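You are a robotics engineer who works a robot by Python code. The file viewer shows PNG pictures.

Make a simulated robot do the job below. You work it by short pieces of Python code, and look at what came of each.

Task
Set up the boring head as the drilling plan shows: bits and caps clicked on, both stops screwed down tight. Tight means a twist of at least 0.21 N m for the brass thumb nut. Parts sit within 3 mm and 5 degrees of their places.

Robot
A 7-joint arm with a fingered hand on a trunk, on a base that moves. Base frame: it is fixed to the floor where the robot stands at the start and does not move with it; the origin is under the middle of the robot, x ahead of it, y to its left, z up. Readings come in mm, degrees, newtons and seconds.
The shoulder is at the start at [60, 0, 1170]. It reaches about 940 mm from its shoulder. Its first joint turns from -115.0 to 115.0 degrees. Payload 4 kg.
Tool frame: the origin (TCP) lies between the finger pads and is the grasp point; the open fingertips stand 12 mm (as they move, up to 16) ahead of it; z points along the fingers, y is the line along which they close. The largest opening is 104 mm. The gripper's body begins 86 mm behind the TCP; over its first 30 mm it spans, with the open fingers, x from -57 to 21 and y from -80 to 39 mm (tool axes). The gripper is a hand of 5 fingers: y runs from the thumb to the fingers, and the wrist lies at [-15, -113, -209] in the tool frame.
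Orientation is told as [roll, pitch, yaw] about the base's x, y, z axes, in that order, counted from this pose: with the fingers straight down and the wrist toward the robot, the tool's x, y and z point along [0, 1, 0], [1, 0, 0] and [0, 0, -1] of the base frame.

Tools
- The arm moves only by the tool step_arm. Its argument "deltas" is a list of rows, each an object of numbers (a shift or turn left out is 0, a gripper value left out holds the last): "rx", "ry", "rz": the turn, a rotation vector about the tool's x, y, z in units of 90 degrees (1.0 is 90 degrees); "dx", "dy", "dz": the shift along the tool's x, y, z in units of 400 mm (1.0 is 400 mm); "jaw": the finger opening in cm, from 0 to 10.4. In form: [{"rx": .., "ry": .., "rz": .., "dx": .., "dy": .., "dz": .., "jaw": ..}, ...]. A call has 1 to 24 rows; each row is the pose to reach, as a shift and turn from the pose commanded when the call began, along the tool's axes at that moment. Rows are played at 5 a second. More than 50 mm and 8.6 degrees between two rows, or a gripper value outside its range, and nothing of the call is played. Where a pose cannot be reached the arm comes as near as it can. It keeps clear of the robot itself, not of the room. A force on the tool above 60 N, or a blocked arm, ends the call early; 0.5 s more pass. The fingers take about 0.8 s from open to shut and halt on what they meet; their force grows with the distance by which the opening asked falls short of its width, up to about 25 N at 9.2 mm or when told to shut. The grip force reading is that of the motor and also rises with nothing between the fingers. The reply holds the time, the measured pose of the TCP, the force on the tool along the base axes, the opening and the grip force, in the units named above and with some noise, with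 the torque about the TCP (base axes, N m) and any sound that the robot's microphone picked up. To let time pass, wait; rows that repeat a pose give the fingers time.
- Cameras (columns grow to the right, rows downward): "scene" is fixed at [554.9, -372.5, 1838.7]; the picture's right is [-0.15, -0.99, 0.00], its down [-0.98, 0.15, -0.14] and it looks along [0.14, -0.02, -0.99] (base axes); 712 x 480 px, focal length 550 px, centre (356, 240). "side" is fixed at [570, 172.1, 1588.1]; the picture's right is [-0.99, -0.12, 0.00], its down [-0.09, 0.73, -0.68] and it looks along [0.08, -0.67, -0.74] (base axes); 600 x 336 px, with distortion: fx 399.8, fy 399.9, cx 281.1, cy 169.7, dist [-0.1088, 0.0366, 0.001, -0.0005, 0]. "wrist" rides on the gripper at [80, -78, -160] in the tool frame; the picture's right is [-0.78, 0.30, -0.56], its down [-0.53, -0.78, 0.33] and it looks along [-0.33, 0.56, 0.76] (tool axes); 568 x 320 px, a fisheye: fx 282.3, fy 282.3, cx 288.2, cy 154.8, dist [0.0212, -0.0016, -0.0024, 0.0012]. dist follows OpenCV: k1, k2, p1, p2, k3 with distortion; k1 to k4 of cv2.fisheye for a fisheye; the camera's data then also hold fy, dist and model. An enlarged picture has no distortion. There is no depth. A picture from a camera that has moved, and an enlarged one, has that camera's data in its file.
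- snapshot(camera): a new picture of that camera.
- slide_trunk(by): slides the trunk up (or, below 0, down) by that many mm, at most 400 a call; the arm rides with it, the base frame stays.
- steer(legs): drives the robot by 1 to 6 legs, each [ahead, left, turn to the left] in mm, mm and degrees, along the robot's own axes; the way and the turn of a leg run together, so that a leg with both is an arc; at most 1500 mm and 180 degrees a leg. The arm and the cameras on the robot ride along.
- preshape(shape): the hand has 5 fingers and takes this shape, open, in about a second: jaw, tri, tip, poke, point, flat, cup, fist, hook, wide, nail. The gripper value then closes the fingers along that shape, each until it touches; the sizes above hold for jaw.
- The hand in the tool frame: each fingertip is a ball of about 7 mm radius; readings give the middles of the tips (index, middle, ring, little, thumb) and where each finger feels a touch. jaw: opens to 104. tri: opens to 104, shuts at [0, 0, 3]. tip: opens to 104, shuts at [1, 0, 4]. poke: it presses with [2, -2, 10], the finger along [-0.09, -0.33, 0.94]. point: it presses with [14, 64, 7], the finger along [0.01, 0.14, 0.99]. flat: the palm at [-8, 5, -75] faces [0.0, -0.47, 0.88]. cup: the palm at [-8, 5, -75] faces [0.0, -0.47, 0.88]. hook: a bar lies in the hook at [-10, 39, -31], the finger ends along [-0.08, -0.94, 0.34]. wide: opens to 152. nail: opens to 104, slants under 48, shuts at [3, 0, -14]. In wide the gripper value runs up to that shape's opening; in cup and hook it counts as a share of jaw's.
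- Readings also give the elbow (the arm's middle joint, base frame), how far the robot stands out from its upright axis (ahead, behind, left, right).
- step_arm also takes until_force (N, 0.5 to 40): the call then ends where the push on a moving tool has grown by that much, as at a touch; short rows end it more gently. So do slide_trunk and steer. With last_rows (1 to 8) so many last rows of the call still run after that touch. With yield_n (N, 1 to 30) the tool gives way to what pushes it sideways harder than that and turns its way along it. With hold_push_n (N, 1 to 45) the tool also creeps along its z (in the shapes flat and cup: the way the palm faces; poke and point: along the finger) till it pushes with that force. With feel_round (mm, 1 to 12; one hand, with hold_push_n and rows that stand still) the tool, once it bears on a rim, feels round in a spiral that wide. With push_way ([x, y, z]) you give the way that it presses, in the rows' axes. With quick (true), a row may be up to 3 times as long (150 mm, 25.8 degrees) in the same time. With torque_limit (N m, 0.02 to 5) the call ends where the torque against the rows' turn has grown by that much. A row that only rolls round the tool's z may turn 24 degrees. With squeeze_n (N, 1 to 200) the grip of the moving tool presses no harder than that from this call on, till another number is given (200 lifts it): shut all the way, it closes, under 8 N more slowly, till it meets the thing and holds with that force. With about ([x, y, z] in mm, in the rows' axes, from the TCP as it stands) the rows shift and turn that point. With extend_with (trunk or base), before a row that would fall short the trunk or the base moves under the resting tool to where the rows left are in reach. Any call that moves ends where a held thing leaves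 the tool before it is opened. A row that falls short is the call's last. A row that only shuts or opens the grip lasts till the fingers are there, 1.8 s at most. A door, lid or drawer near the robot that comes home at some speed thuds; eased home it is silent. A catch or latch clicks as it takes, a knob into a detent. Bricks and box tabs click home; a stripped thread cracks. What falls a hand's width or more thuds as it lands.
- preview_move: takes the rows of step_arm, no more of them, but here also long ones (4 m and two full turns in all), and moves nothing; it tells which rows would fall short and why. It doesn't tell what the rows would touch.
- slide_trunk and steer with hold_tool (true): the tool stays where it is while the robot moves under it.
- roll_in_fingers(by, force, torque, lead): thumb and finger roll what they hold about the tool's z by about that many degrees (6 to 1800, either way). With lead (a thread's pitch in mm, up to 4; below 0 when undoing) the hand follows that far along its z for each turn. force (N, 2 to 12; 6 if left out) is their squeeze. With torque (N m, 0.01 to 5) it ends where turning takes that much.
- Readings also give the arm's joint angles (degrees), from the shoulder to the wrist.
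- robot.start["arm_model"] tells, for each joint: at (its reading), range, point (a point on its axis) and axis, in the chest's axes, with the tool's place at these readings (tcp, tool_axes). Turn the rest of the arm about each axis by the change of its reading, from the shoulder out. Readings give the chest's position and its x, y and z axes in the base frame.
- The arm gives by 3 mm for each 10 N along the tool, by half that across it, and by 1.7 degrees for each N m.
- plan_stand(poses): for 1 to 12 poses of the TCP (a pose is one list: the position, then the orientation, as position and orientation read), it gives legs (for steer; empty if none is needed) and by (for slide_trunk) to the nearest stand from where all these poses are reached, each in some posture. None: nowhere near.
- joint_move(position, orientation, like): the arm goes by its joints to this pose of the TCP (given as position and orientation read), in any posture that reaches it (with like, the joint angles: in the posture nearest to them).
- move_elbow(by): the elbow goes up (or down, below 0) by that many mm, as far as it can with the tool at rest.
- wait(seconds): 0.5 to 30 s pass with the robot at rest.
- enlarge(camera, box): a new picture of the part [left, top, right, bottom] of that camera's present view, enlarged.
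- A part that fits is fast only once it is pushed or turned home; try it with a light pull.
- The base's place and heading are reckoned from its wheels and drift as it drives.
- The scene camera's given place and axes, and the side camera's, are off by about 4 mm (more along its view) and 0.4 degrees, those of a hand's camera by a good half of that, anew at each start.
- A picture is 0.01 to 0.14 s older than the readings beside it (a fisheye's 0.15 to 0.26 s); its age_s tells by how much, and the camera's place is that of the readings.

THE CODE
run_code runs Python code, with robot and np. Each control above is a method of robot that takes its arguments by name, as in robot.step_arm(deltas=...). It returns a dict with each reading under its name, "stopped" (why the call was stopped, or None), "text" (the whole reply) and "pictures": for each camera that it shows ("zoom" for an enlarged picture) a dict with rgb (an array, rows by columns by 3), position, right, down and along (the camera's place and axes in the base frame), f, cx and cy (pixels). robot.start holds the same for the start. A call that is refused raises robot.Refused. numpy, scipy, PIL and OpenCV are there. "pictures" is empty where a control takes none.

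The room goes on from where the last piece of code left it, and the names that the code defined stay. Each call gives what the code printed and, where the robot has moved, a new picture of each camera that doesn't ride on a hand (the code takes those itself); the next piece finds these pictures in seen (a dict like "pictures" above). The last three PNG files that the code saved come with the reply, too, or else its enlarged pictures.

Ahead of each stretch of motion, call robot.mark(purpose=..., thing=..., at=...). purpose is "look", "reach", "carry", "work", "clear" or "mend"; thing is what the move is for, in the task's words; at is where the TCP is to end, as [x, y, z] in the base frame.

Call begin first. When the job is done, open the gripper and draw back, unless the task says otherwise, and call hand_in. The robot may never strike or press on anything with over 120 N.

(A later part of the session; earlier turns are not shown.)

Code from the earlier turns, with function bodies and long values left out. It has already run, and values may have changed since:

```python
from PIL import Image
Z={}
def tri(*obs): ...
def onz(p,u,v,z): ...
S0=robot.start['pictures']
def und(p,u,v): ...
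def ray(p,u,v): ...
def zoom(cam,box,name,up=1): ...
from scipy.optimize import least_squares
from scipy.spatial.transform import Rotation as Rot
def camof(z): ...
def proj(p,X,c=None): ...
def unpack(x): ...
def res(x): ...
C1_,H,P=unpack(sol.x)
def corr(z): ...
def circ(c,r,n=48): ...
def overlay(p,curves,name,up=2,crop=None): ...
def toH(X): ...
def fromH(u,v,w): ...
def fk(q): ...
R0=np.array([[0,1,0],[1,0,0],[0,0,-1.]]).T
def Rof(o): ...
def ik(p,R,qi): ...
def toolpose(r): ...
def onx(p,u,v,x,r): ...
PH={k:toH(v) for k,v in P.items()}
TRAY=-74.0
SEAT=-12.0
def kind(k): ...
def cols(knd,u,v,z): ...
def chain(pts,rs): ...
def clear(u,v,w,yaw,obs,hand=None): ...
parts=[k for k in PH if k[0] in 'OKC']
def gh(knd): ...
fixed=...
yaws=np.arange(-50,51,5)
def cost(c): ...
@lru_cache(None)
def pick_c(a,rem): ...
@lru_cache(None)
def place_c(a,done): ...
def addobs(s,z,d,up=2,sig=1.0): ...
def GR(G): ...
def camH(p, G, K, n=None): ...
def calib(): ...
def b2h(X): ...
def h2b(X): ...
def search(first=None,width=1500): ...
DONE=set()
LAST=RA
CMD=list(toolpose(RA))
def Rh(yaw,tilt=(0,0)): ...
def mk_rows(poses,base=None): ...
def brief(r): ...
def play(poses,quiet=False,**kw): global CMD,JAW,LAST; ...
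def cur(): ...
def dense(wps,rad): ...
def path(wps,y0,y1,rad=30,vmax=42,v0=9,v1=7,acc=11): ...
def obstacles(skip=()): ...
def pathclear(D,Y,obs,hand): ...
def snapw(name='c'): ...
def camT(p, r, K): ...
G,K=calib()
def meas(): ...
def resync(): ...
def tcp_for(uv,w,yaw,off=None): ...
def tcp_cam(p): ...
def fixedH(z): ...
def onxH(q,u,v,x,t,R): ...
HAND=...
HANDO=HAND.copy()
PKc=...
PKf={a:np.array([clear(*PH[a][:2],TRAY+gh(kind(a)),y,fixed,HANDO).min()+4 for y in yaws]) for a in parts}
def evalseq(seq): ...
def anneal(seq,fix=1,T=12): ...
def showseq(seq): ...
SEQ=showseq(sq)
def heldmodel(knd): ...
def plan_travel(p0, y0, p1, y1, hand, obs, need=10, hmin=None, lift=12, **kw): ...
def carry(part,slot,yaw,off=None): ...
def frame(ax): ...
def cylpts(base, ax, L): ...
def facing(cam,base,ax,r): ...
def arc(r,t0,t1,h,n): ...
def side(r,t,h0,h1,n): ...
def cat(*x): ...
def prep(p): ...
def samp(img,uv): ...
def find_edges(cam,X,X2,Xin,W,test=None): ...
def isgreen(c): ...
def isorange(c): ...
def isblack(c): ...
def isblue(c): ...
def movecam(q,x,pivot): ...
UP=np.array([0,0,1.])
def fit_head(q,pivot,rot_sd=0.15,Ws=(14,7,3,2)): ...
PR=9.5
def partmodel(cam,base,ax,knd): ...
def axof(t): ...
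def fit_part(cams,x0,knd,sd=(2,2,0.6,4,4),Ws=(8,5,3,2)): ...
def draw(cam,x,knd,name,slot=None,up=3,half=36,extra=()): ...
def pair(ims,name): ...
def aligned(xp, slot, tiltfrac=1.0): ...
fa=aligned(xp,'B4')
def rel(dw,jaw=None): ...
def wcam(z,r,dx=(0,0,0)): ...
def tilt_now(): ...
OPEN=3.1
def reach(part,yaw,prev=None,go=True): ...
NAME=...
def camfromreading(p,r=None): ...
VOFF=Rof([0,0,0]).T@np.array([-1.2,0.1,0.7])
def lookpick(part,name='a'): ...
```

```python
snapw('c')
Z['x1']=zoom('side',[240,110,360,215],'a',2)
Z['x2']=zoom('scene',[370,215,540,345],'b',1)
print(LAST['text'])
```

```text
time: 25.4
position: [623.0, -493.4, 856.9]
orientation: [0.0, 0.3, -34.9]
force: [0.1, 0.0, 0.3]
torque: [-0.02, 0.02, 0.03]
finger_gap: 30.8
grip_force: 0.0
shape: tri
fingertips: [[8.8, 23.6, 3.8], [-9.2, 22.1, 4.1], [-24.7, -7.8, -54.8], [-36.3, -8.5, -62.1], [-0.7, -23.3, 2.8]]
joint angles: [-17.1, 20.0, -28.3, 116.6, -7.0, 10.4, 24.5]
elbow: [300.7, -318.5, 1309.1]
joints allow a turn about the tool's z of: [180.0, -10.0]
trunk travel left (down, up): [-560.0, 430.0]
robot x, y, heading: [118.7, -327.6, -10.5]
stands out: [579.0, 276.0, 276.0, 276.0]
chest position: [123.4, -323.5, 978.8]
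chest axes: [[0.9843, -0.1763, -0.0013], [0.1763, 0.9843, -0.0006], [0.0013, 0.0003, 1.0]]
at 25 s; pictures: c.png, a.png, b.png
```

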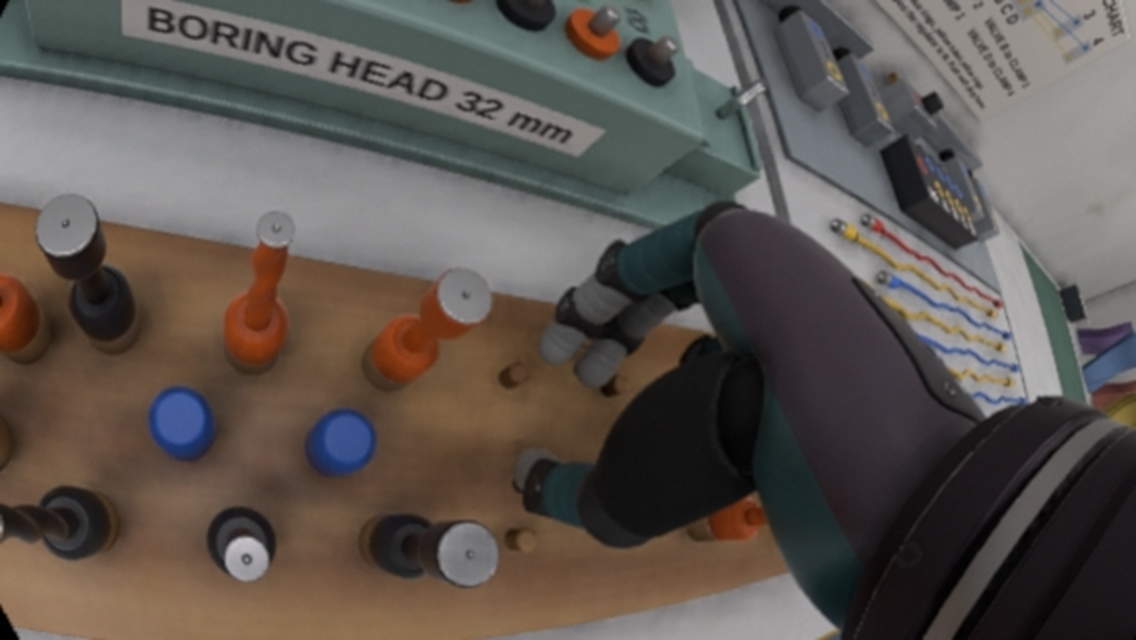

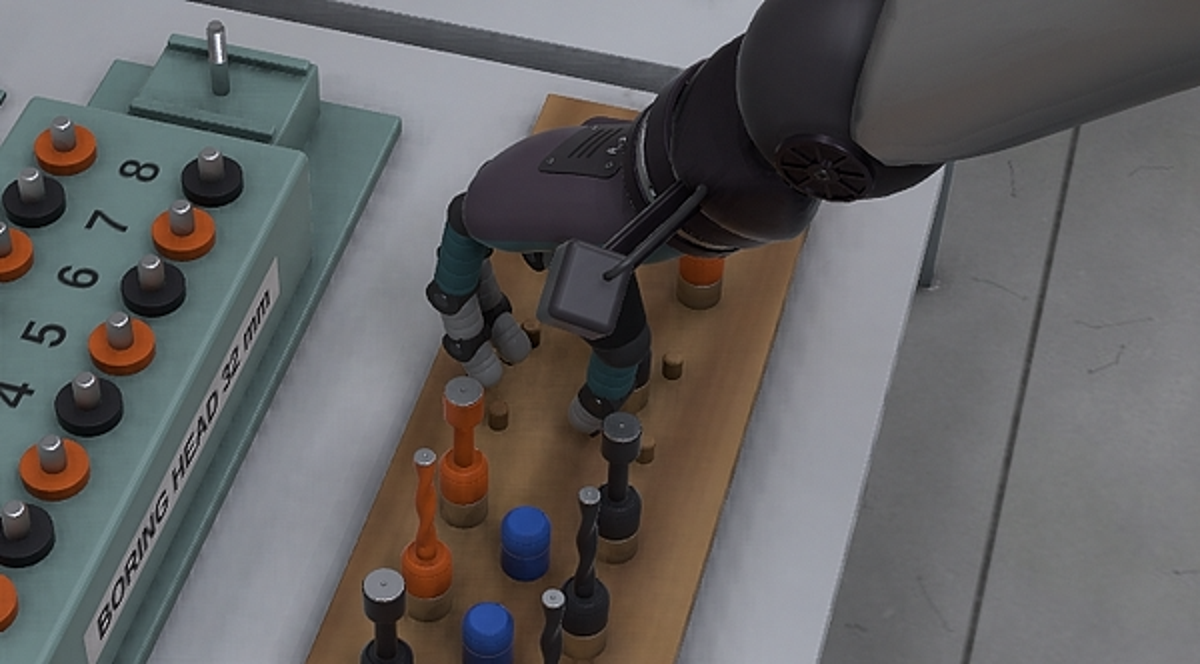

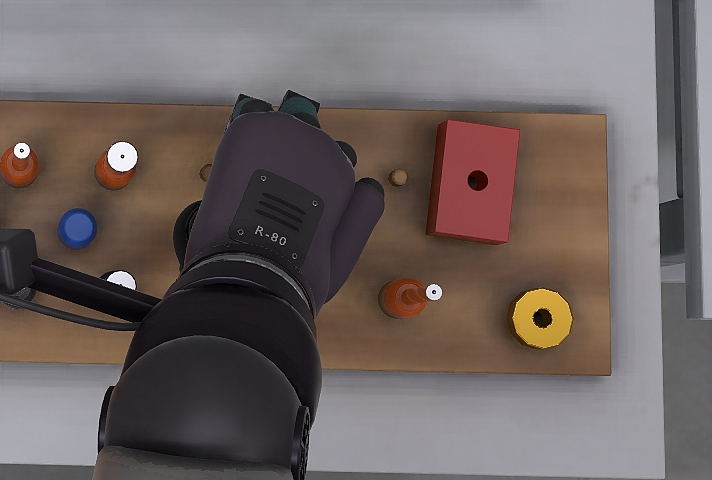

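```python
Z['x3']=zoom('scene',[200,280,600,480],'a',2)
Z['x4']=zoom('side',[275,145,335,190],'b',2)
Z['x5']=zoom('wrist',[240,150,420,320],'c',2)
```

```text
at 25 s; pictures: a.png, b.png, c.png
```

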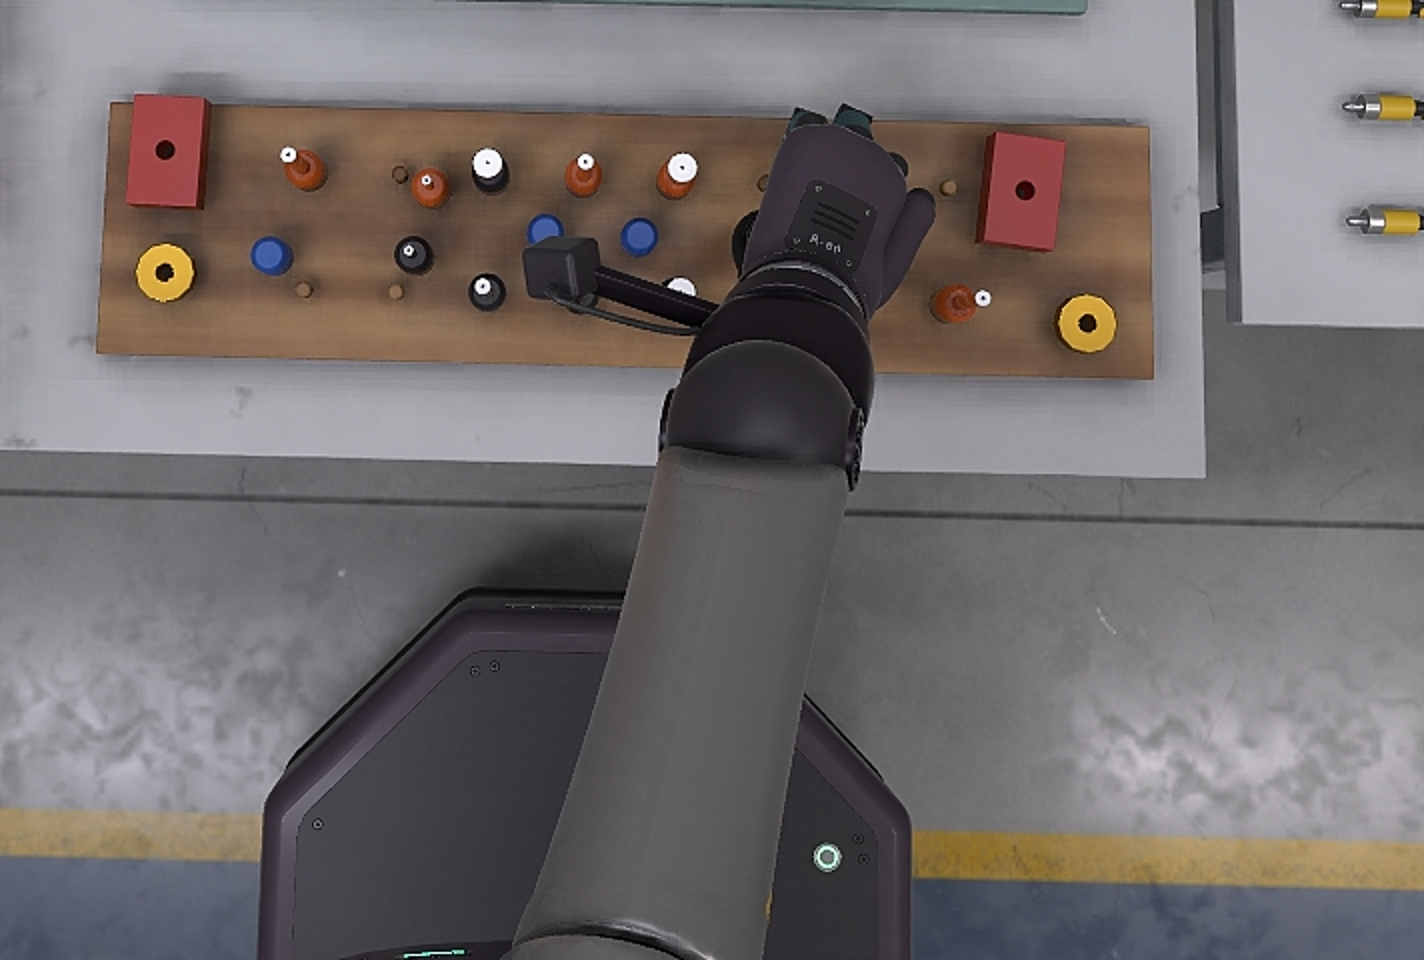

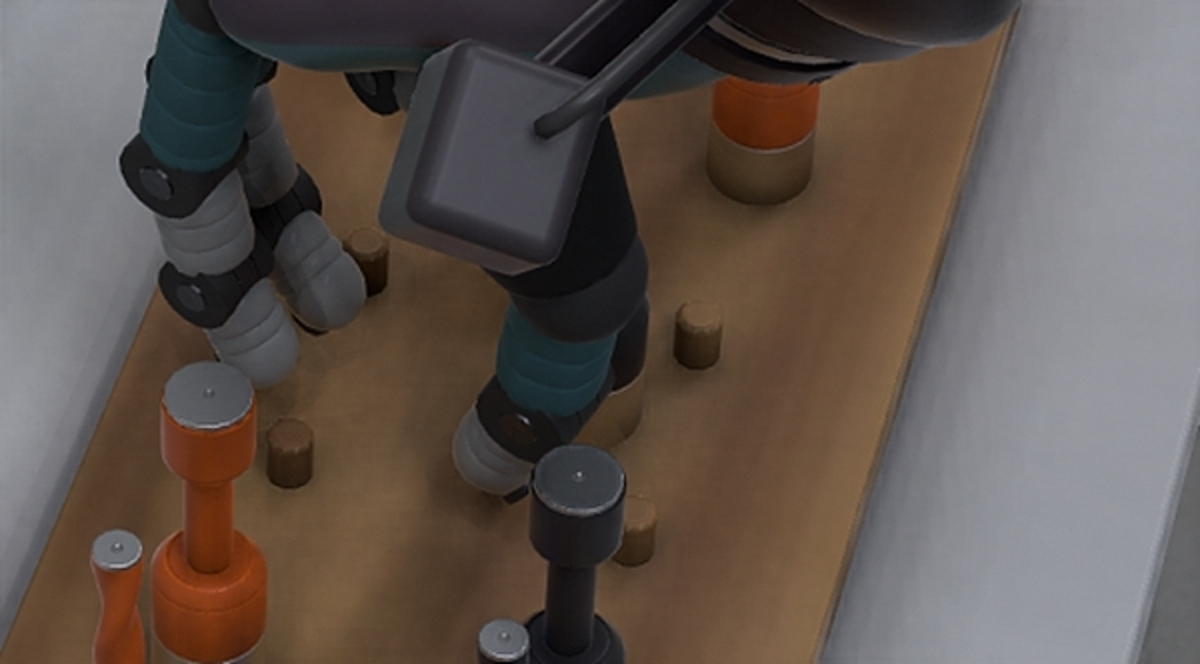

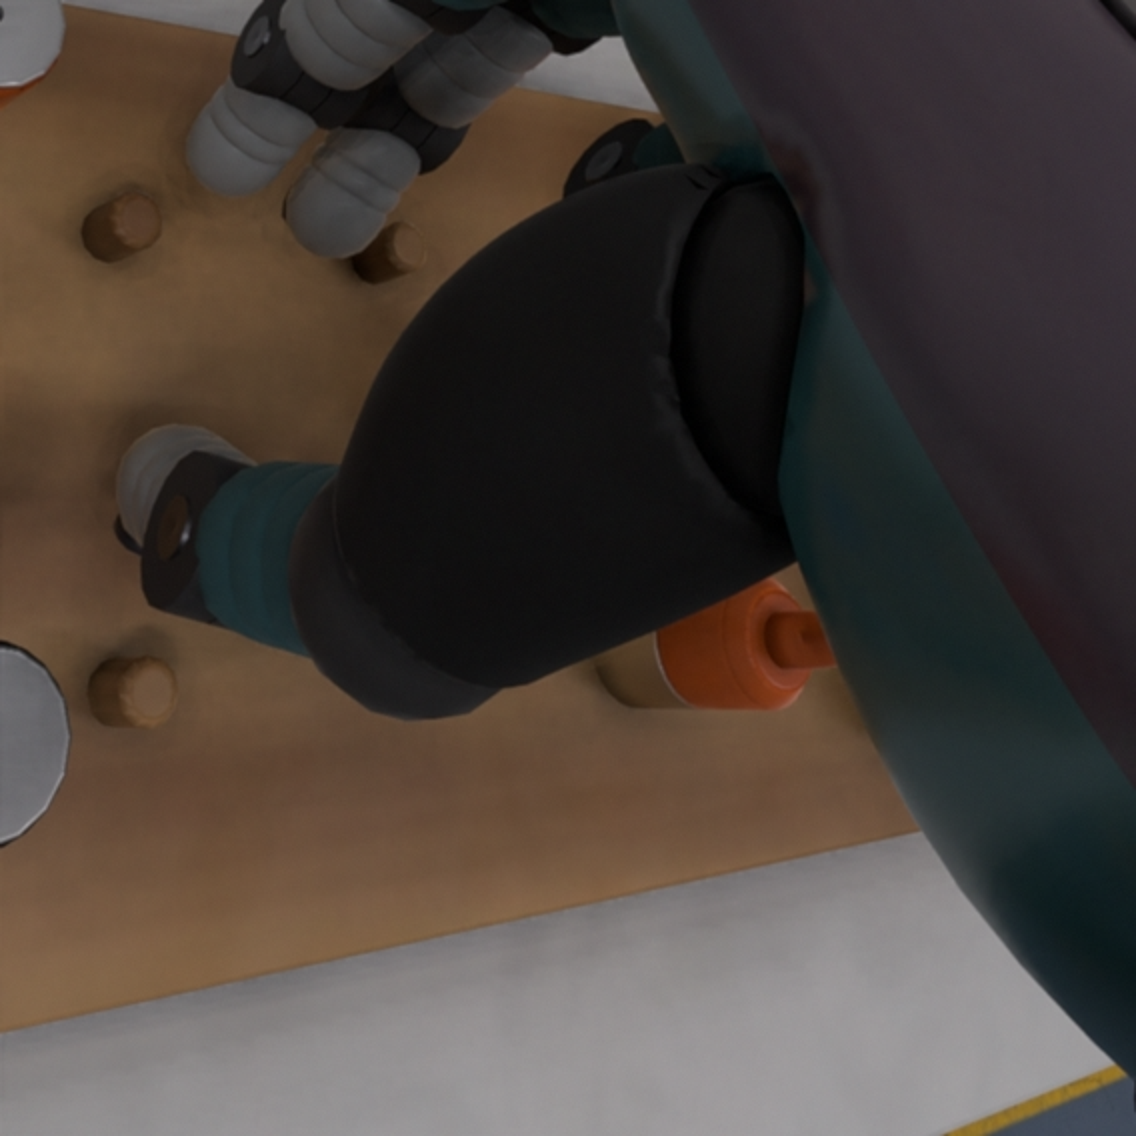

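```python
robot.mark(purpose='mend',thing='blue cap that left its place',at=[float(x) for x in rel(80)[0]])
r=play([rel(d) for d in (5,15,32,52,70,80)])
snapw('c')
Z['x1']=zoom('side',[255,125,345,195],'a',2)
```

```text
t 27.0 H [-177.2  -81.2   27.8] ori [  0.    0.3 -25.1] F [ 0.8  0.1 -0.2] T [0.03, 0.0, 0.01] gap 30.8 grip 0.1 | joints allow a turn about the tool's z of: [170.0, 0.0]
at 27 s; pictures: scene, side, c.png, a.png
```

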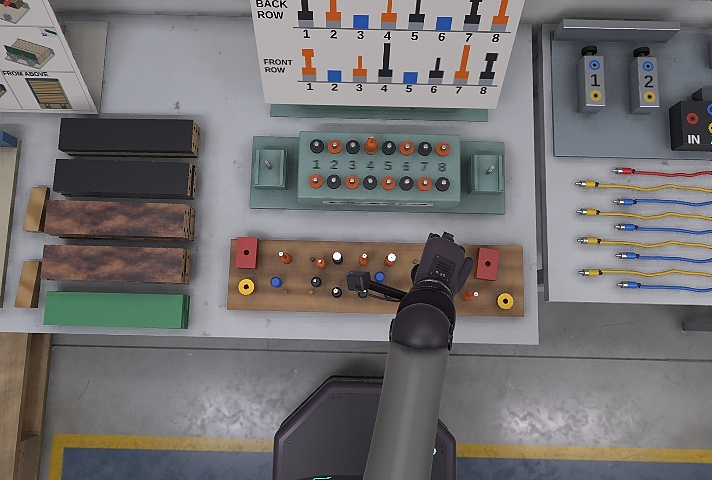

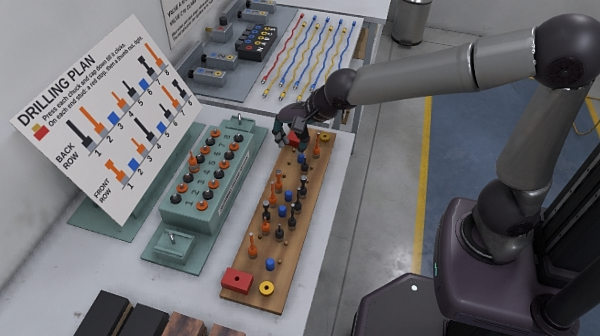

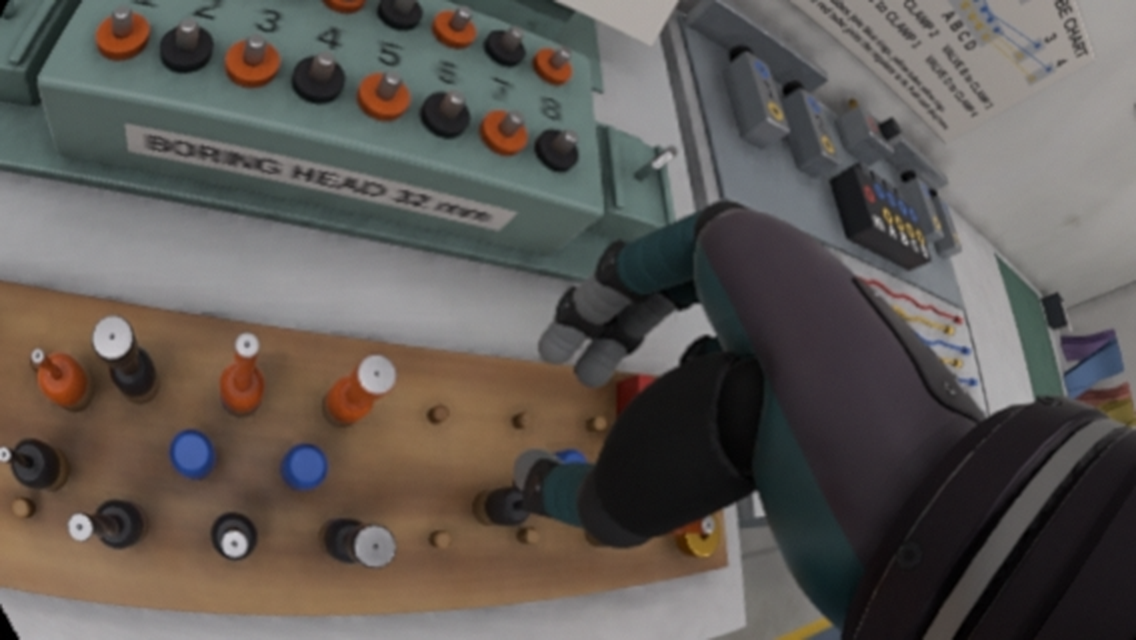

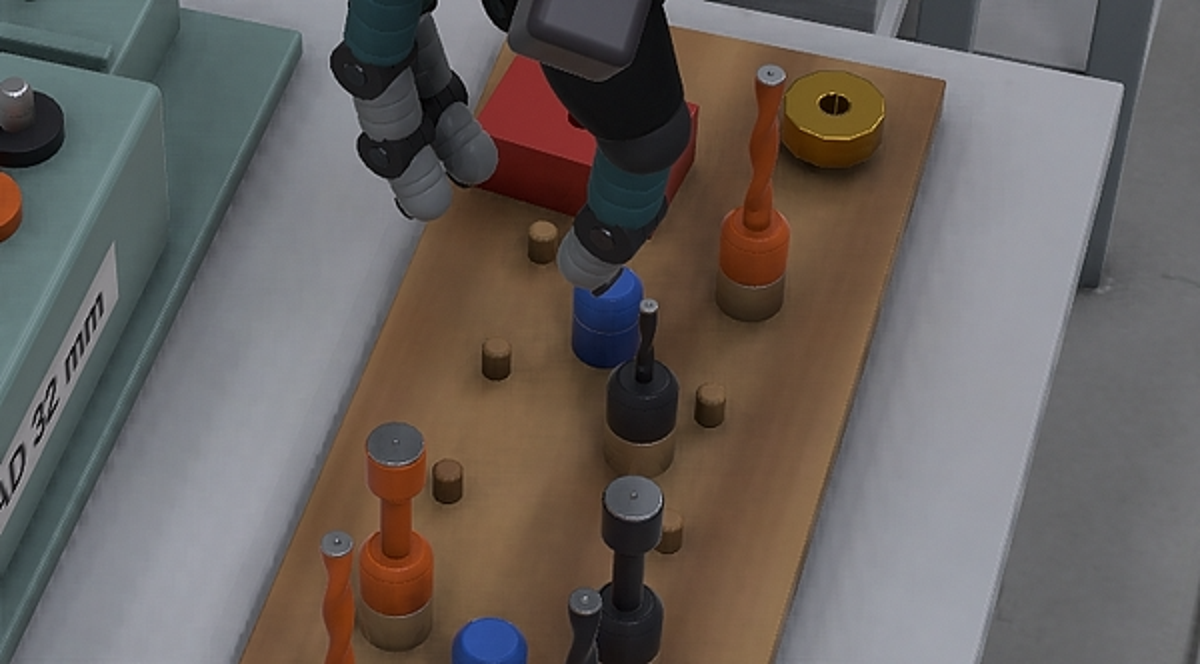

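```python
qs=fixedH('x1')
o=onz(qs,604/2,340/2,TRAY);print(o)
x,g=fit_part([qs],np.r_[o[:2],TRAY,0,0],'C',sd=(5,5,0.2,0.2,0.2));print('C4',x,g);xC4=x
im1=draw(qs,x,'C',None)
x,g=fit_part([qs],np.r_[PH['KS2'][:2],TRAY,0,0],'KS',sd=(3,3,0.2,0.2,0.2));print('KS2',x,g,PH['KS2'],onz(qs,649/2-.25,305/2-.25,-17))
pair([im1,draw(qs,x,'KS',None)],'a')
print(LAST['joint angles'],LAST['chest position'])
def sw0(u,v,w,y,dz,back=0):
    p=np.array([u+708+back,v-5,907.7+w-979-dz]);R=Rof([0,0,y])
    def f(q):
        a,b,_=fk(q);return np.r_[a-p,200*Rot.from_matrix(b@R.T).as_rotvec(),0.5*q[2]]
    return least_squares(f,[0,20,0,100,0,30,0]).x
for dz,back in [(0,0),(-100,0),(-170,0),(0,70),(-80,60)]:
    print('dz',dz,'back',back)
    for q in [(-225,23,-47,-40),(-225,23,-47,0),(-225,23,80,0),(-195,42,-52,5),(-176,-82,-52,-25),(-225,-165,-47,0),(-165,164,-47,10),(32,112,110,0),(32,-112,110,0)]:
        print('  ',q,sw0(*q,dz,back).round())
```

```text
[-182.86 -132.93  -74.  ]
C4 [-183.44 -131.75  -74.     -0.     -0.05] 0.9310344827586207
KS2 [-210.63  -99.5   -74.      0.     -0.  ] 0.875 [-210.45  -99.28  -16.97] [-203.11  -95.29  -17.  ]
[-20.0, 10.9, -30.5, 111.1, -10.2, 24.4, 24.4] [123.1, -323.5, 978.8]
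dz 0 back 0
   (-225, 23, -47, -40) [-14.  15.   0. 120. -57.  35.  99.]
   (-225, 23, -47, 0) [ -1.  11.   0. 125.  -2.   7.   3.]
   (-225, 23, 80, 0) [ -1.  -2.  -0. 114.  -1.  31.   1.]
   (-195, 42, -52, 5) [ -2.  16.  -0. 119.  14.   8. -16.]
   (-176, -82, -52, -25) [  8.  19.   0. 115. -46.  14.  58.]
   (-225, -165, -47, 0) [ 31.  18.   0. 116.  55.  22. -78.]
   (-165, 164, -47, 10) [-18.  22.  -0. 109. -24.  13.  30.]
   (32, 112, 110, 0) [-9. 40. -0. 53. -7. 50. 12.]
   (32, -112, 110, 0) [ 13.  42.   0.  51.  10.  52. -17.]
dz -100 back 0
   (-225, 23, -47, -40) [-14.   4.  -0. 113. -41.  47.  78.]
   (-225, 23, -47, 0) [ -1.  -0.   0. 117.  -1.  26.   1.]
   (-225, 23, 80, 0) [ -1.  -6.   0. 101.  -0.  48.   1.]
   (-195, 42, -52, 5) [ -2.   5.  -0. 112.   4.  25.  -6.]
   (-176, -82, -52, -25) [  8.   9.  -0. 108. -21.  29.  32.]
   (-225, -165, -47, 0) [ 31.   8.  -0. 109.  32.  35. -53.]
   (-165, 164, -47, 10) [-18.  13.  -0. 102. -11.  28.  16.]
   (32, 112, 110, 0) [-9. 42. -0. 33. -6. 68. 10.]
   (32, -112, 110, 0) [ 13.  45.   0.  29.   8.  70. -13.]
dz -170 back 0
   (-225, 23, -47, -40) [-14.  -0.  -0. 105. -35.  57.  69.]
   (-225, 23, -47, 0) [ -1.  -5.  -0. 109.  -0.  38.   1.]
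   (-225, 23, 80, 0) [-1. -6. -0. 90. -0. 60.  1.]
   (-195, 42, -52, 5) [ -2.   1.  -0. 105.   3.  37.  -5.]
   (-176, -82, -52, -25) [  8.   5.  -0. 100. -16.  40.  26.]
   (-225, -165, -47, 0) [ 31.   4.   0. 101.  26.  45. -44.]
   (-165, 164, -47, 10) [-18.   9.   0.  95.  -8.  40.  13.]
   (32, 112, 110, 0) [-9. 54. -0. -0. -5. 88.  8.]
   (32, -112, 110, 0) [ 13.  54.   0.  -0.   8.  87. -11.]
dz 0 back 70
   (-225, 23, -47, -40) [-11.  24.  -0. 107. -53.  36.  92.]
   (-225, 23, -47, 0) [ -0.  21.  -0. 112.  -1.  10.   2.]
   (-225, 23, 80, 0) [ -0.   9.  -0. 102.  -0.  32.   1.]
   (-195, 42, -52, 5) [ -2.  25.   0. 106.  10.  12. -12.]
   (-176, -82, -52, -25) [  7.  28.   0. 101. -36.  18.  49.]
   (-225, -165, -47, 0) [ 26.  26.  -0. 104.  44.  22. -64.]
   (-165, 164, -47, 10) [-16.  31.  -0.  96. -12.  17.  16.]
   (32, 112, 110, 0) [-8. 59.  0. 20. -5. 65.  9.]
   (32, -112, 110, 0) [ 12.  63.  -0.  12.   8.  69. -12.]
dz -80 back 60
   (-225, 23, -47, -40) [-12.  15.   0. 104. -42.  45.  78.]
   (-225, 23, -47, 0) [ -0.  11.  -0. 109.  -1.  23.   1.]
   (-225, 23, 80, 0) [-0.  4. -0. 95. -0. 45.  1.]
   (-195, 42, -52, 5) [ -2.  16.   0. 103.   5.  24.  -7.]
   (-176, -82, -52, -25) [  7.  20.   0.  98. -23.  28.  35.]
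   (-225, -165, -47, 0) [ 27.  17.  -0. 100.  31.  32. -48.]
   (-165, 164, -47, 10) [-16.  23.   0.  93.  -8.  28.  12.]
   (32, 112, 110, 0) [-8. 63.  0. -0. -5. 79.  8.]
   (32, -112, 110, 0) [ 12.  63.   0.  -0.   7.  78. -11.]
at 27 s; pictures: a.png
```

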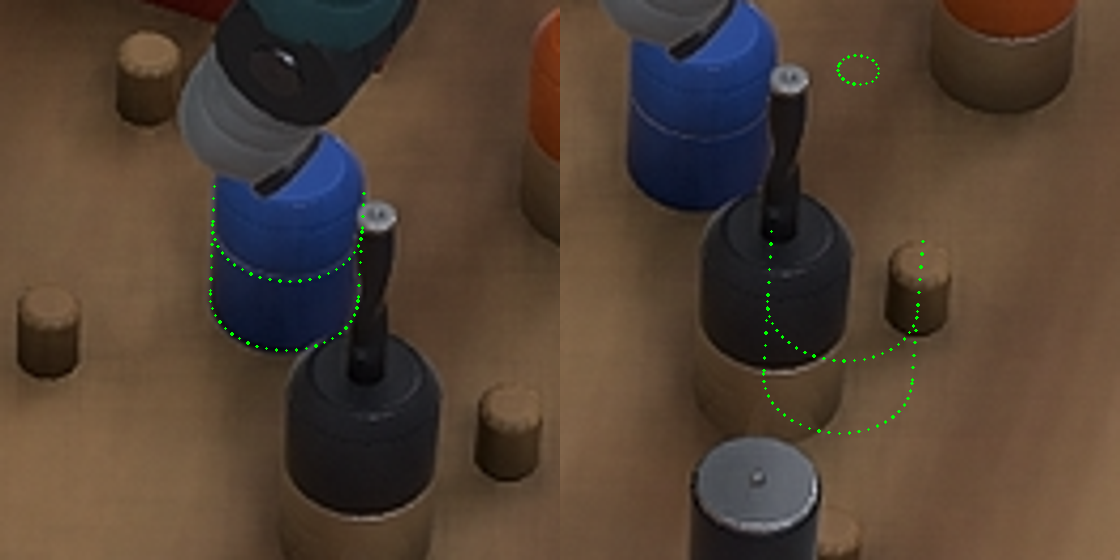

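```python
x,g=fit_part([qs],np.r_[-202.5,-96,TRAY,0,0],'KS',sd=(3,3,0.2,0.2,0.2));print('KS2',x,g)
Z['x6']=zoom('wrist',[170,190,320,300],None);qw=camfromreading(Z['x6'])
x2,g=fit_part([qs,qw],x,'KS',sd=(3,3,0.2,0.2,0.2));print(x2,g)
ims=[draw(qs,x2,'KS',None),draw(qw,x2,'KS',None)];pair(ims,'a')
PH['KS2']=np.r_[x2[:2],-17];PH['C4']=np.r_[xC4[:2],-49.4]
for k,uv in dict(OL3=(770,73),OW=(395,442),KW2=(633,495),OL2=(337,542),KL2=(584,600)).items(): print(k,onz(qs,uv[0]/2-.25,uv[1]/2-.25,PH[k][2])-PH[k])
def tables():
    global PKc,PKf
    PKc={a:{b:np.array([clear(*PH[a][:2],TRAY+gh(kind(a)),y,cols(kind(b),*PH[b][:2],TRAY),HANDO).min() for y in yaws]) for b in parts if b!=a} for a in parts}
    PKf={a:np.array([clear(*PH[a][:2],TRAY+gh(kind(a)),y,fixed,HANDO).min()+4 for y in yaws]) for a in parts}
    pick_c.cache_clear();place_c.cache_clear()
tables()
J,sq=anneal([(s[0],s[2]) for s in SEQ[1:]],fix=0,T=20);print(J);SEQ=showseq(sq)
```

```text
KS2 [-202.58  -95.62  -74.02   -0.09    0.02] 0.90625
[-202.58  -95.7   -74.04   -0.2     0.09] 0.9230769230769231
OL3 [7.6  3.52 0.  ]
OW [7.31 3.53 0.  ]
KW2 [7.18 3.6  0.  ]
OL2 [7.04 3.52 0.  ]
KL2 [6.87 3.92 0.  ]
68.97991598555785
('C4', (-15, 7.9), 'F5', (0, 23.5))
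('KS2', (0, 18.1), 'F6', (0, 14.1))
('OW', (25, 10.5), 'F1', (0, 50.0))
('OL2', (10, 6.3), 'F7', (0, 14.1))
('KW2', (-40, 9.5), 'F8', (0, 14.1))
('C3', (5, 11.4), 'B6', (0, 13.3))
('KL2', (-40, 10.4), 'B1', (-10, 9.3))
('KW1', (-20, 10.2), 'B7', (-5, 10.0))
('OL3', (5, 11.2), 'B8', (-10, 9.3))
('C2', (5, 10.5), 'B3', (40, 6.5))
('OL1', (10, 9.9), 'B2', (0, 13.6))
('C1', (0, 12.5), 'F2', (-10, 11.9))
('OS1', (50, 9.9), 'F3', (0, 14.1))
('KL1', (0, 12.2), 'F4', (-5, 10.0))
('KS1', (0, 13.3), 'B5', (10, 8.4))
at 27 s; pictures: a.png
```

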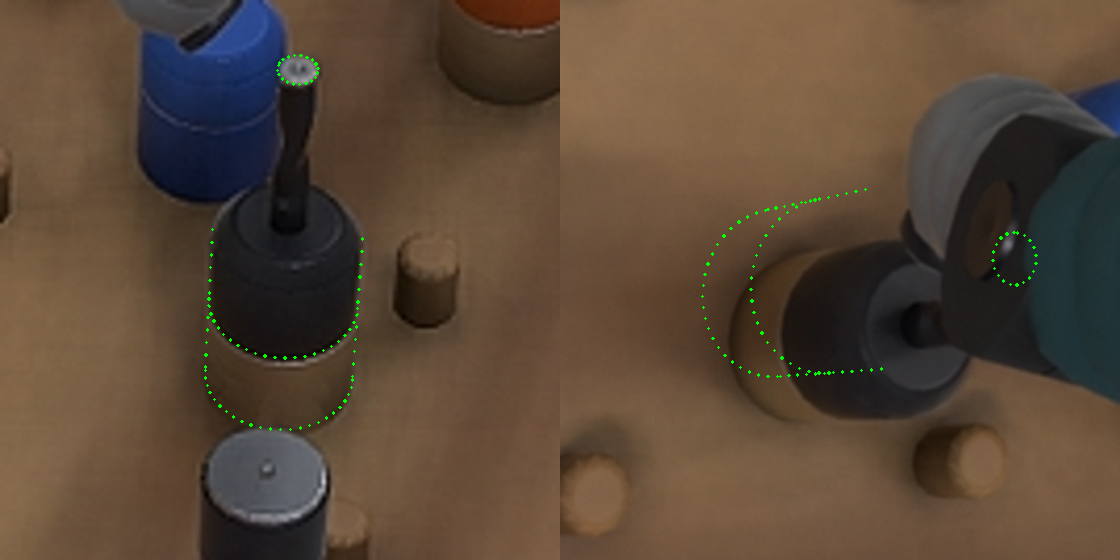

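```python
def camof(z):
    p=Z[z]['position']
    return 'scene' if np.linalg.norm(p-S0['scene']['position'])<1 else ('side' if np.linalg.norm(p-S0['side']['position'])<1 else 'wrist')
qs=fixedH('x1')
for k,uv in dict(OL3=(770,73),OW=(395,442),KW2=(633,495),OL2=(337,542),KL2=(584,600)).items(): print(k,onz(qs,uv[0]/2-.25,uv[1]/2-.25,PH[k][2])-PH[k])
PH['KS2']=toH(P['KS2'])
x2,g=fit_part([qs,qw],np.r_[PH['KS2'][:2],TRAY,0,0],'KS',sd=(3,3,0.2,0.2,0.2));print(x2,g,PH['KS2'])
o=onz(qs,604/2,340/2,TRAY)
xC4,g=fit_part([qs],np.r_[o[:2],TRAY,0,0],'C',sd=(5,5,0.2,0.2,0.2));print('C4',xC4,g)
PH['C4']=np.r_[xC4[:2],-49.4]
pair([draw(qs,xC4,'C',None),draw(qw,x2,'KS',None)],'a')
tables()
J,sq=anneal([(s[0],s[2]) for s in SEQ],fix=0,T=20);print(J);SEQ=showseq(sq)
```

```text
OL3 [ 0.19 -0.49  0.  ]
OW [ 0.2  -0.45  0.  ]
KW2 [ 0.27 -0.4   0.  ]
OL2 [ 0.19 -0.43  0.  ]
KL2 [ 0.24 -0.02 -0.  ]
[-210.15  -99.74  -73.99    0.02    0.05] 0.9459459459459459 [-210.45  -99.28  -16.97]
C4 [-191.23 -136.08  -74.      0.01   -0.02] 0.9622641509433962
66.01888392163941
('C4', (-5, 8.7), 'F5', (0, 23.5))
('KS2', (0, 15.6), 'F6', (0, 14.1))
('OW', (25, 10.5), 'F1', (0, 50.0))
('OL2', (10, 6.3), 'F7', (0, 14.1))
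('KW2', (-40, 9.5), 'F8', (0, 14.1))
('C3', (5, 11.4), 'B6', (0, 13.3))
('KL2', (-40, 10.4), 'B1', (-10, 9.3))
('KW1', (-20, 10.2), 'B7', (-5, 10.0))
('OL3', (5, 11.2), 'B8', (-10, 9.3))
('C2', (5, 10.5), 'B3', (40, 6.5))
('OL1', (10, 9.9), 'B2', (0, 13.6))
('C1', (0, 12.5), 'F2', (-10, 11.9))
('OS1', (50, 9.9), 'F3', (0, 14.1))
('KL1', (0, 12.2), 'F4', (-5, 10.0))
('KS1', (0, 13.3), 'B5', (10, 8.4))
at 27 s; pictures: a.png
```

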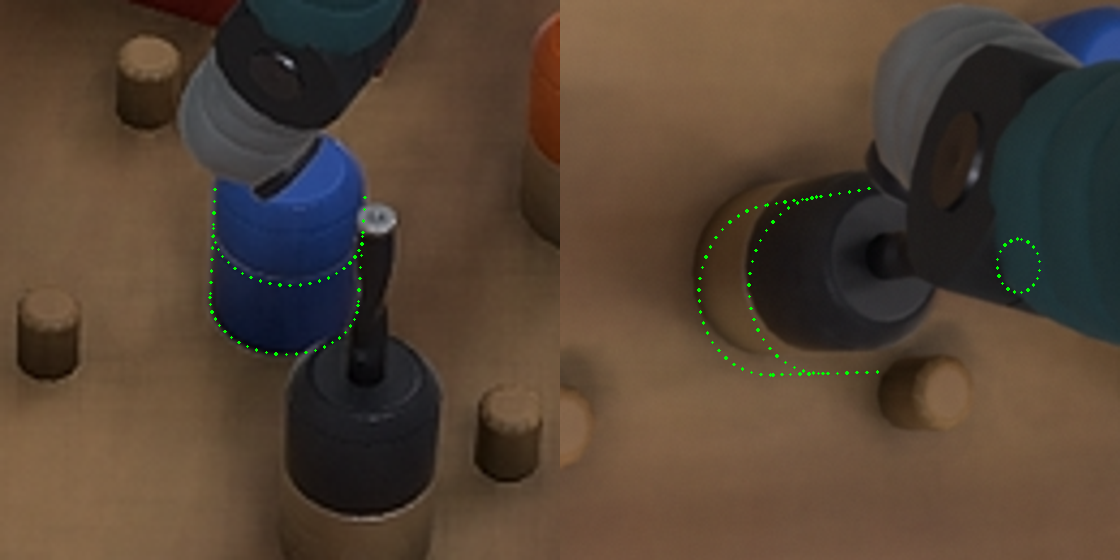

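```python
print('reading',meas(),'cam-implied',*tcp_cam(Z['x6']))
Z['x7']=zoom('wrist',[140,0,300,100],None);Z['x8']=zoom('wrist',[100,155,230,290],'a',2)
for nm,q in (('reading',camfromreading(Z['x7'])),('given',camH(Z['x7'],G,K))):
    qv,x,info,e=fit_head(q,meas(),rot_sd=0.3,Ws=(20,10,4,2));print(nm,x,info)
for nm,q in (('reading',camfromreading(Z['x8'])),('given',camH(Z['x8'],G,K))):
    print(nm,{k:(proj(q,PH[k])*2).round() for k in('OL2','OW','KW2','KL2','C3')})
```

```text
reading [-177.17  -81.15   27.79] cam-implied [-177.94  -81.     27.77] [  0.08   0.32 -25.04]
reading [-2.28 -0.34 -0.78  0.1   0.02  0.09] (214, 0.41, 0.41)
given [-2.54  0.14 -0.16  0.02  0.05 -0.02] (209, 0.42, 0.42)
reading {'OL2': array([350., 182.]), 'OW': array([857., 260.]), 'KW2': array([816., 874.]), 'KL2': array([217., 950.]), 'C3': array([574., 588.])}
given {'OL2': array([345., 181.]), 'OW': array([854., 260.]), 'KW2': array([813., 877.]), 'KL2': array([209., 953.]), 'C3': array([571., 589.])}
at 27 s; pictures: a.png
```

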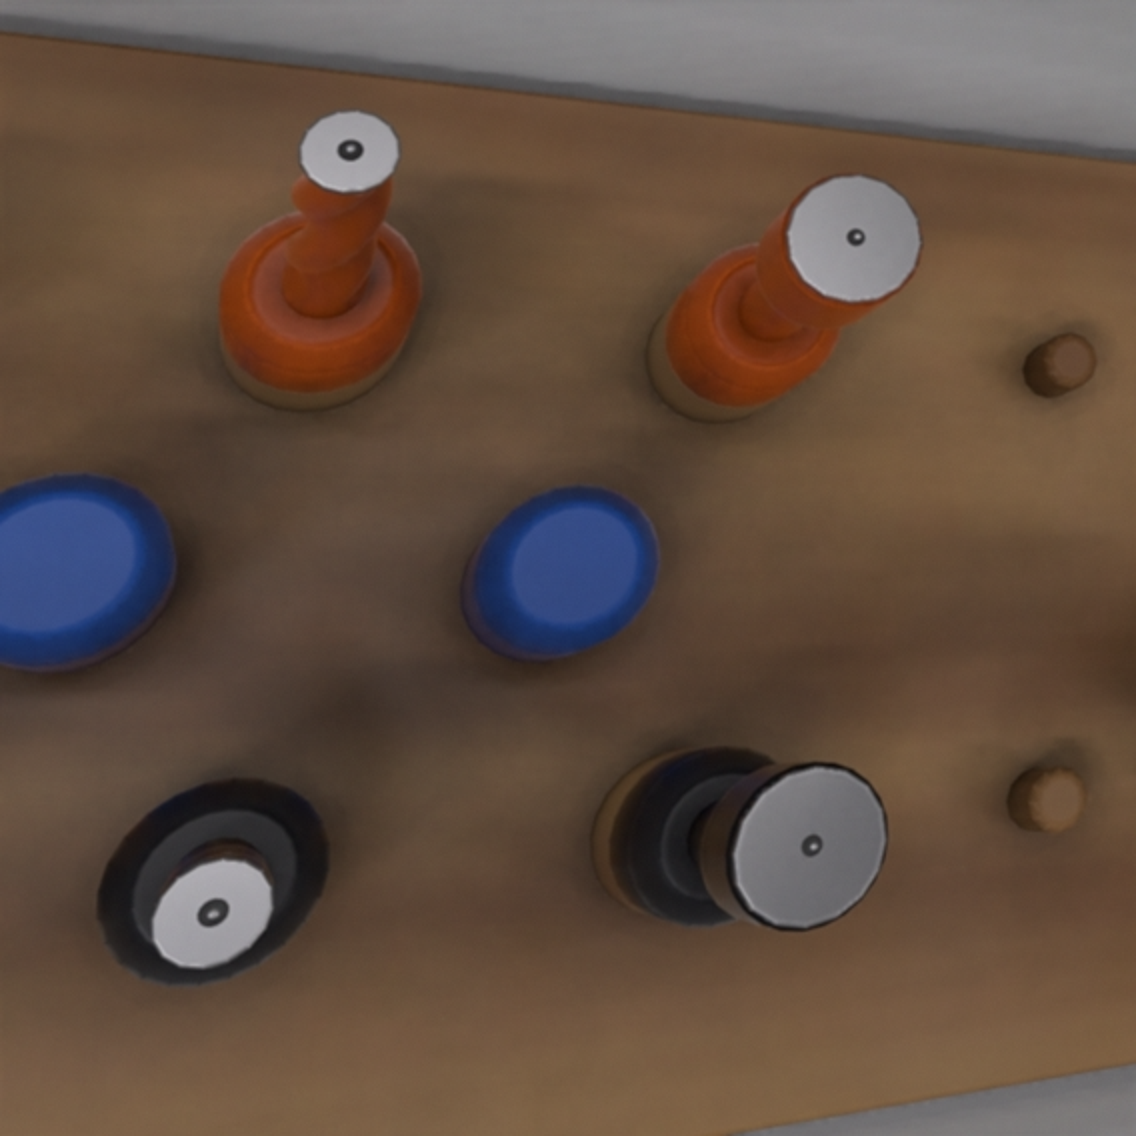

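```python
def coarse(q,x0,knd,R=7,step=0.7):
    img=prep(q);L,dL=partmodel(q,x0[:3],axof(x0[3:]),knd)
    if knd=='C':
        tf,hw=facing(q,x0[:3],UP,PR);L,dL=cat((L[:44],dL[:44]),arc(PR-0.6,tf+hw,tf+2*np.pi-hw,22.8,24),arc(6.7,0,6.1,24.5,16))
    X=cylpts(x0[:3],axof(x0[3:]),L);uv=proj(q,X);t=proj(q,cylpts(x0[:3],axof(x0[3:]),L+dL))-uv;t/=np.linalg.norm(t,axis=1)[:,None];n=np.stack([t[:,1],-t[:,0]],1)
    g=np.arange(-R,R+.01,step);D=np.array([(a,b,0) for a in g for b in g]);U=proj(q,X[None]+D[:,None])
    s=np.minimum(np.linalg.norm(samp(img,U+2*n)-samp(img,U-2*n),axis=2),35).mean(1)
    i=s.argmax();x=np.array(x0,float);x[:3]+=D[i];return x,s[i]/np.median(s)
def box_around(X,half):
    # box in the raw wrist picture around a head-frame point
    q=camfromreading(dict(f=282.3,cx=288.2,cy=154.8));R=np.array([q['right'],q['down'],q['along']]);d=R@(X-q['position'])
    th=np.arctan2(np.hypot(d[0],d[1]),d[2]);c=np.array([288.2,154.8])+282.3*th*(1+0.0212*th*th)*d[:2]/np.hypot(d[0],d[1])
    c=np.clip(c,half,[568-half,320-half]);return [c[0]-half,c[1]-half,c[0]+half,c[1]+half]
def lookpick(part,name='a'):
    knd=kind(part);x0=np.r_[PH[part][:2],TRAY,0,0]
    p=zoom('wrist',box_around(x0[:3]+[0,0,25],62),None);q=camfromreading(p)
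    x1,sc=coarse(q,x0,knd);x,g=fit_part([q],x1,knd,sd=(2,2,0.1,0.1,0.1),Ws=(4,3,2))
    print('seen offset',(x-x0)[:2],'score',round(sc,1),round(g,2));im=draw(q,x,knd,None,half=42)
    if name: im.save(name+'.png')
    return x,im
p0,y0=cur();p1=tcp_for(PH['C4'],40,-5)
rows,D,Y=path([p0,p1],y0,-5,vmax=25)
robot.mark(purpose='reach',thing='blue cap',at=[float(x) for x in h2b([*p1[:2],TRAY+21.5])])
r=play([(h2b(q[:3]),Rh(q[3]),None) for q in rows]);print(p1,r['joint angles'])
xs_,im=lookpick('C4')
```

```text
t 28.3 H [-192.5 -135.7   42.3] ori [ 0.   0.3 -5. ] F [ 0.5  0.2 -0.1] T [-0.03, -0.03, 0.04] gap 30.8 grip 0.0 | joints allow a turn about the tool's z of: [10.0, -170.0]
[-193.6  -136.78   40.  ] [9.6, 9.5, -14.3, 109.0, 28.0, 29.2, -39.0]
seen offset [ 0.94 -0.07] score 4.1 1.0
at 28 s; pictures: scene, side, a.png
```

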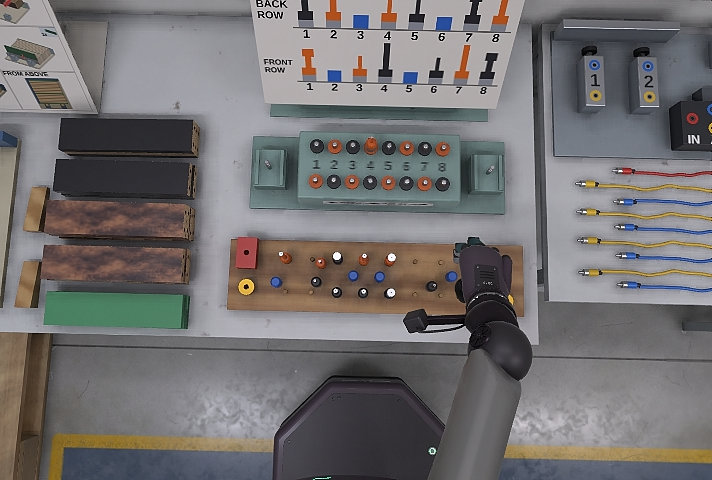

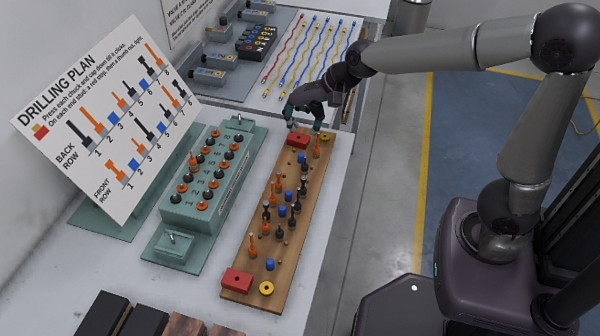

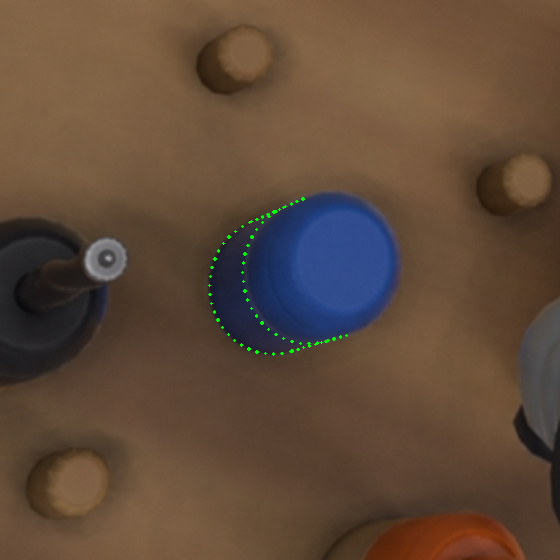

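```python
before=np.array(LAST['position'])
r=robot.slide_trunk(by=-75);LAST=r;brief(r);print(r['joint angles'],r['chest position'])
CMD[0]=CMD[0]+np.array([0,0,-75.])
xs_,im=lookpick('C4')
```

```text
t 29.7 H [-195.  -135.1  -32.4] ori [ 0.   0.3 -5. ] F [-0.7  0.1 -0.1] T [0.01, 0.01, -0.04] gap 30.8 grip 0.0 | 
[8.4, 9.4, -15.6, 109.0, 28.1, 29.4, -39.1] [121.8, -323.9, 904.3]
seen offset [-0.53  0.36] score 4.0 0.91
at 30 s; pictures: scene, side, a.png
```

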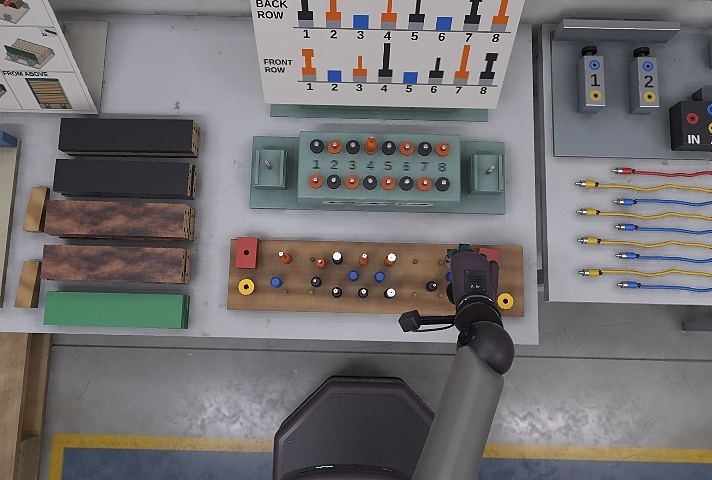

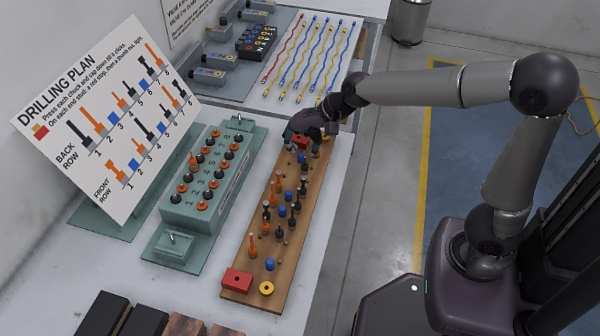

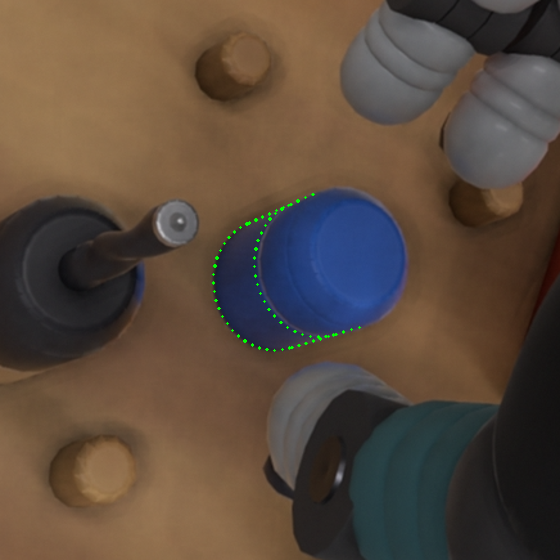

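```python
def descend(part,x,vmax=20):
    p0,y=cur();des=tcp_for(x[:2],TRAY+gh(kind(part)),y);d=des-meas()
    rows,D,Y=path([p0,p0+[0,0,d[2]]],y,y,vmax=vmax,v0=7,v1=4,acc=6)
    poses=[(h2b(q[:3]+np.r_[d[:2],0]*min(1,(i+1)/2)),CMD[1],None) for i,q in enumerate(rows)]
    r=play(poses,quiet=True);return r
def grip(part,x):
    p0,y=cur();des=tcp_for(x[:2],TRAY+gh(kind(part)),y);d=des-meas();print('last correction',d)
    tp=CMD[0]+GR(G)@d
    poses=[(tp,CMD[1],2.2),(tp,CMD[1],0.0)] if np.abs(d).max()>1.0 else [(CMD[0],CMD[1],0.0)]
    return play(poses,squeeze_n=20)
descend('C4',xs_);xs_,im0=lookpick('C4',None)
if np.abs(xs_[:2]-PH['C4'][:2]).max()<4:
    grip('C4',xs_);print(LAST['fingertips'])
    p=zoom('wrist',[200,130,340,290],None);pair([im0,Image.fromarray(p['rgb'])],'a')
```

```text
seen offset [-0.97  2.33] score 3.8 0.93
last correction [-1.36  1.27  1.62]
t 32.6 H [-194.3 -137.4  -53.2] ori [-0.1  0.3 -5. ] F [-0.3 -0.7 -0.4] T [0.0, 0.0, -0.01] gap 10.4 grip 20.1 | touch: [[6.6, 7.0, 3.4], [-5.6, 9.3, 3.5], -, -, [0.3, -8.1, 2.6]] ; joints allow a turn about the tool's z of: [0.0, -180.0]
[[9.9, 9.2, 2.9], [-8.3, 12.9, 4.3], [-25.3, -7.2, -61.8], [-35.7, -7.2, -66.8], [0.1, -12.5, 1.3]]
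at 33 s; pictures: scene, side, a.png
```

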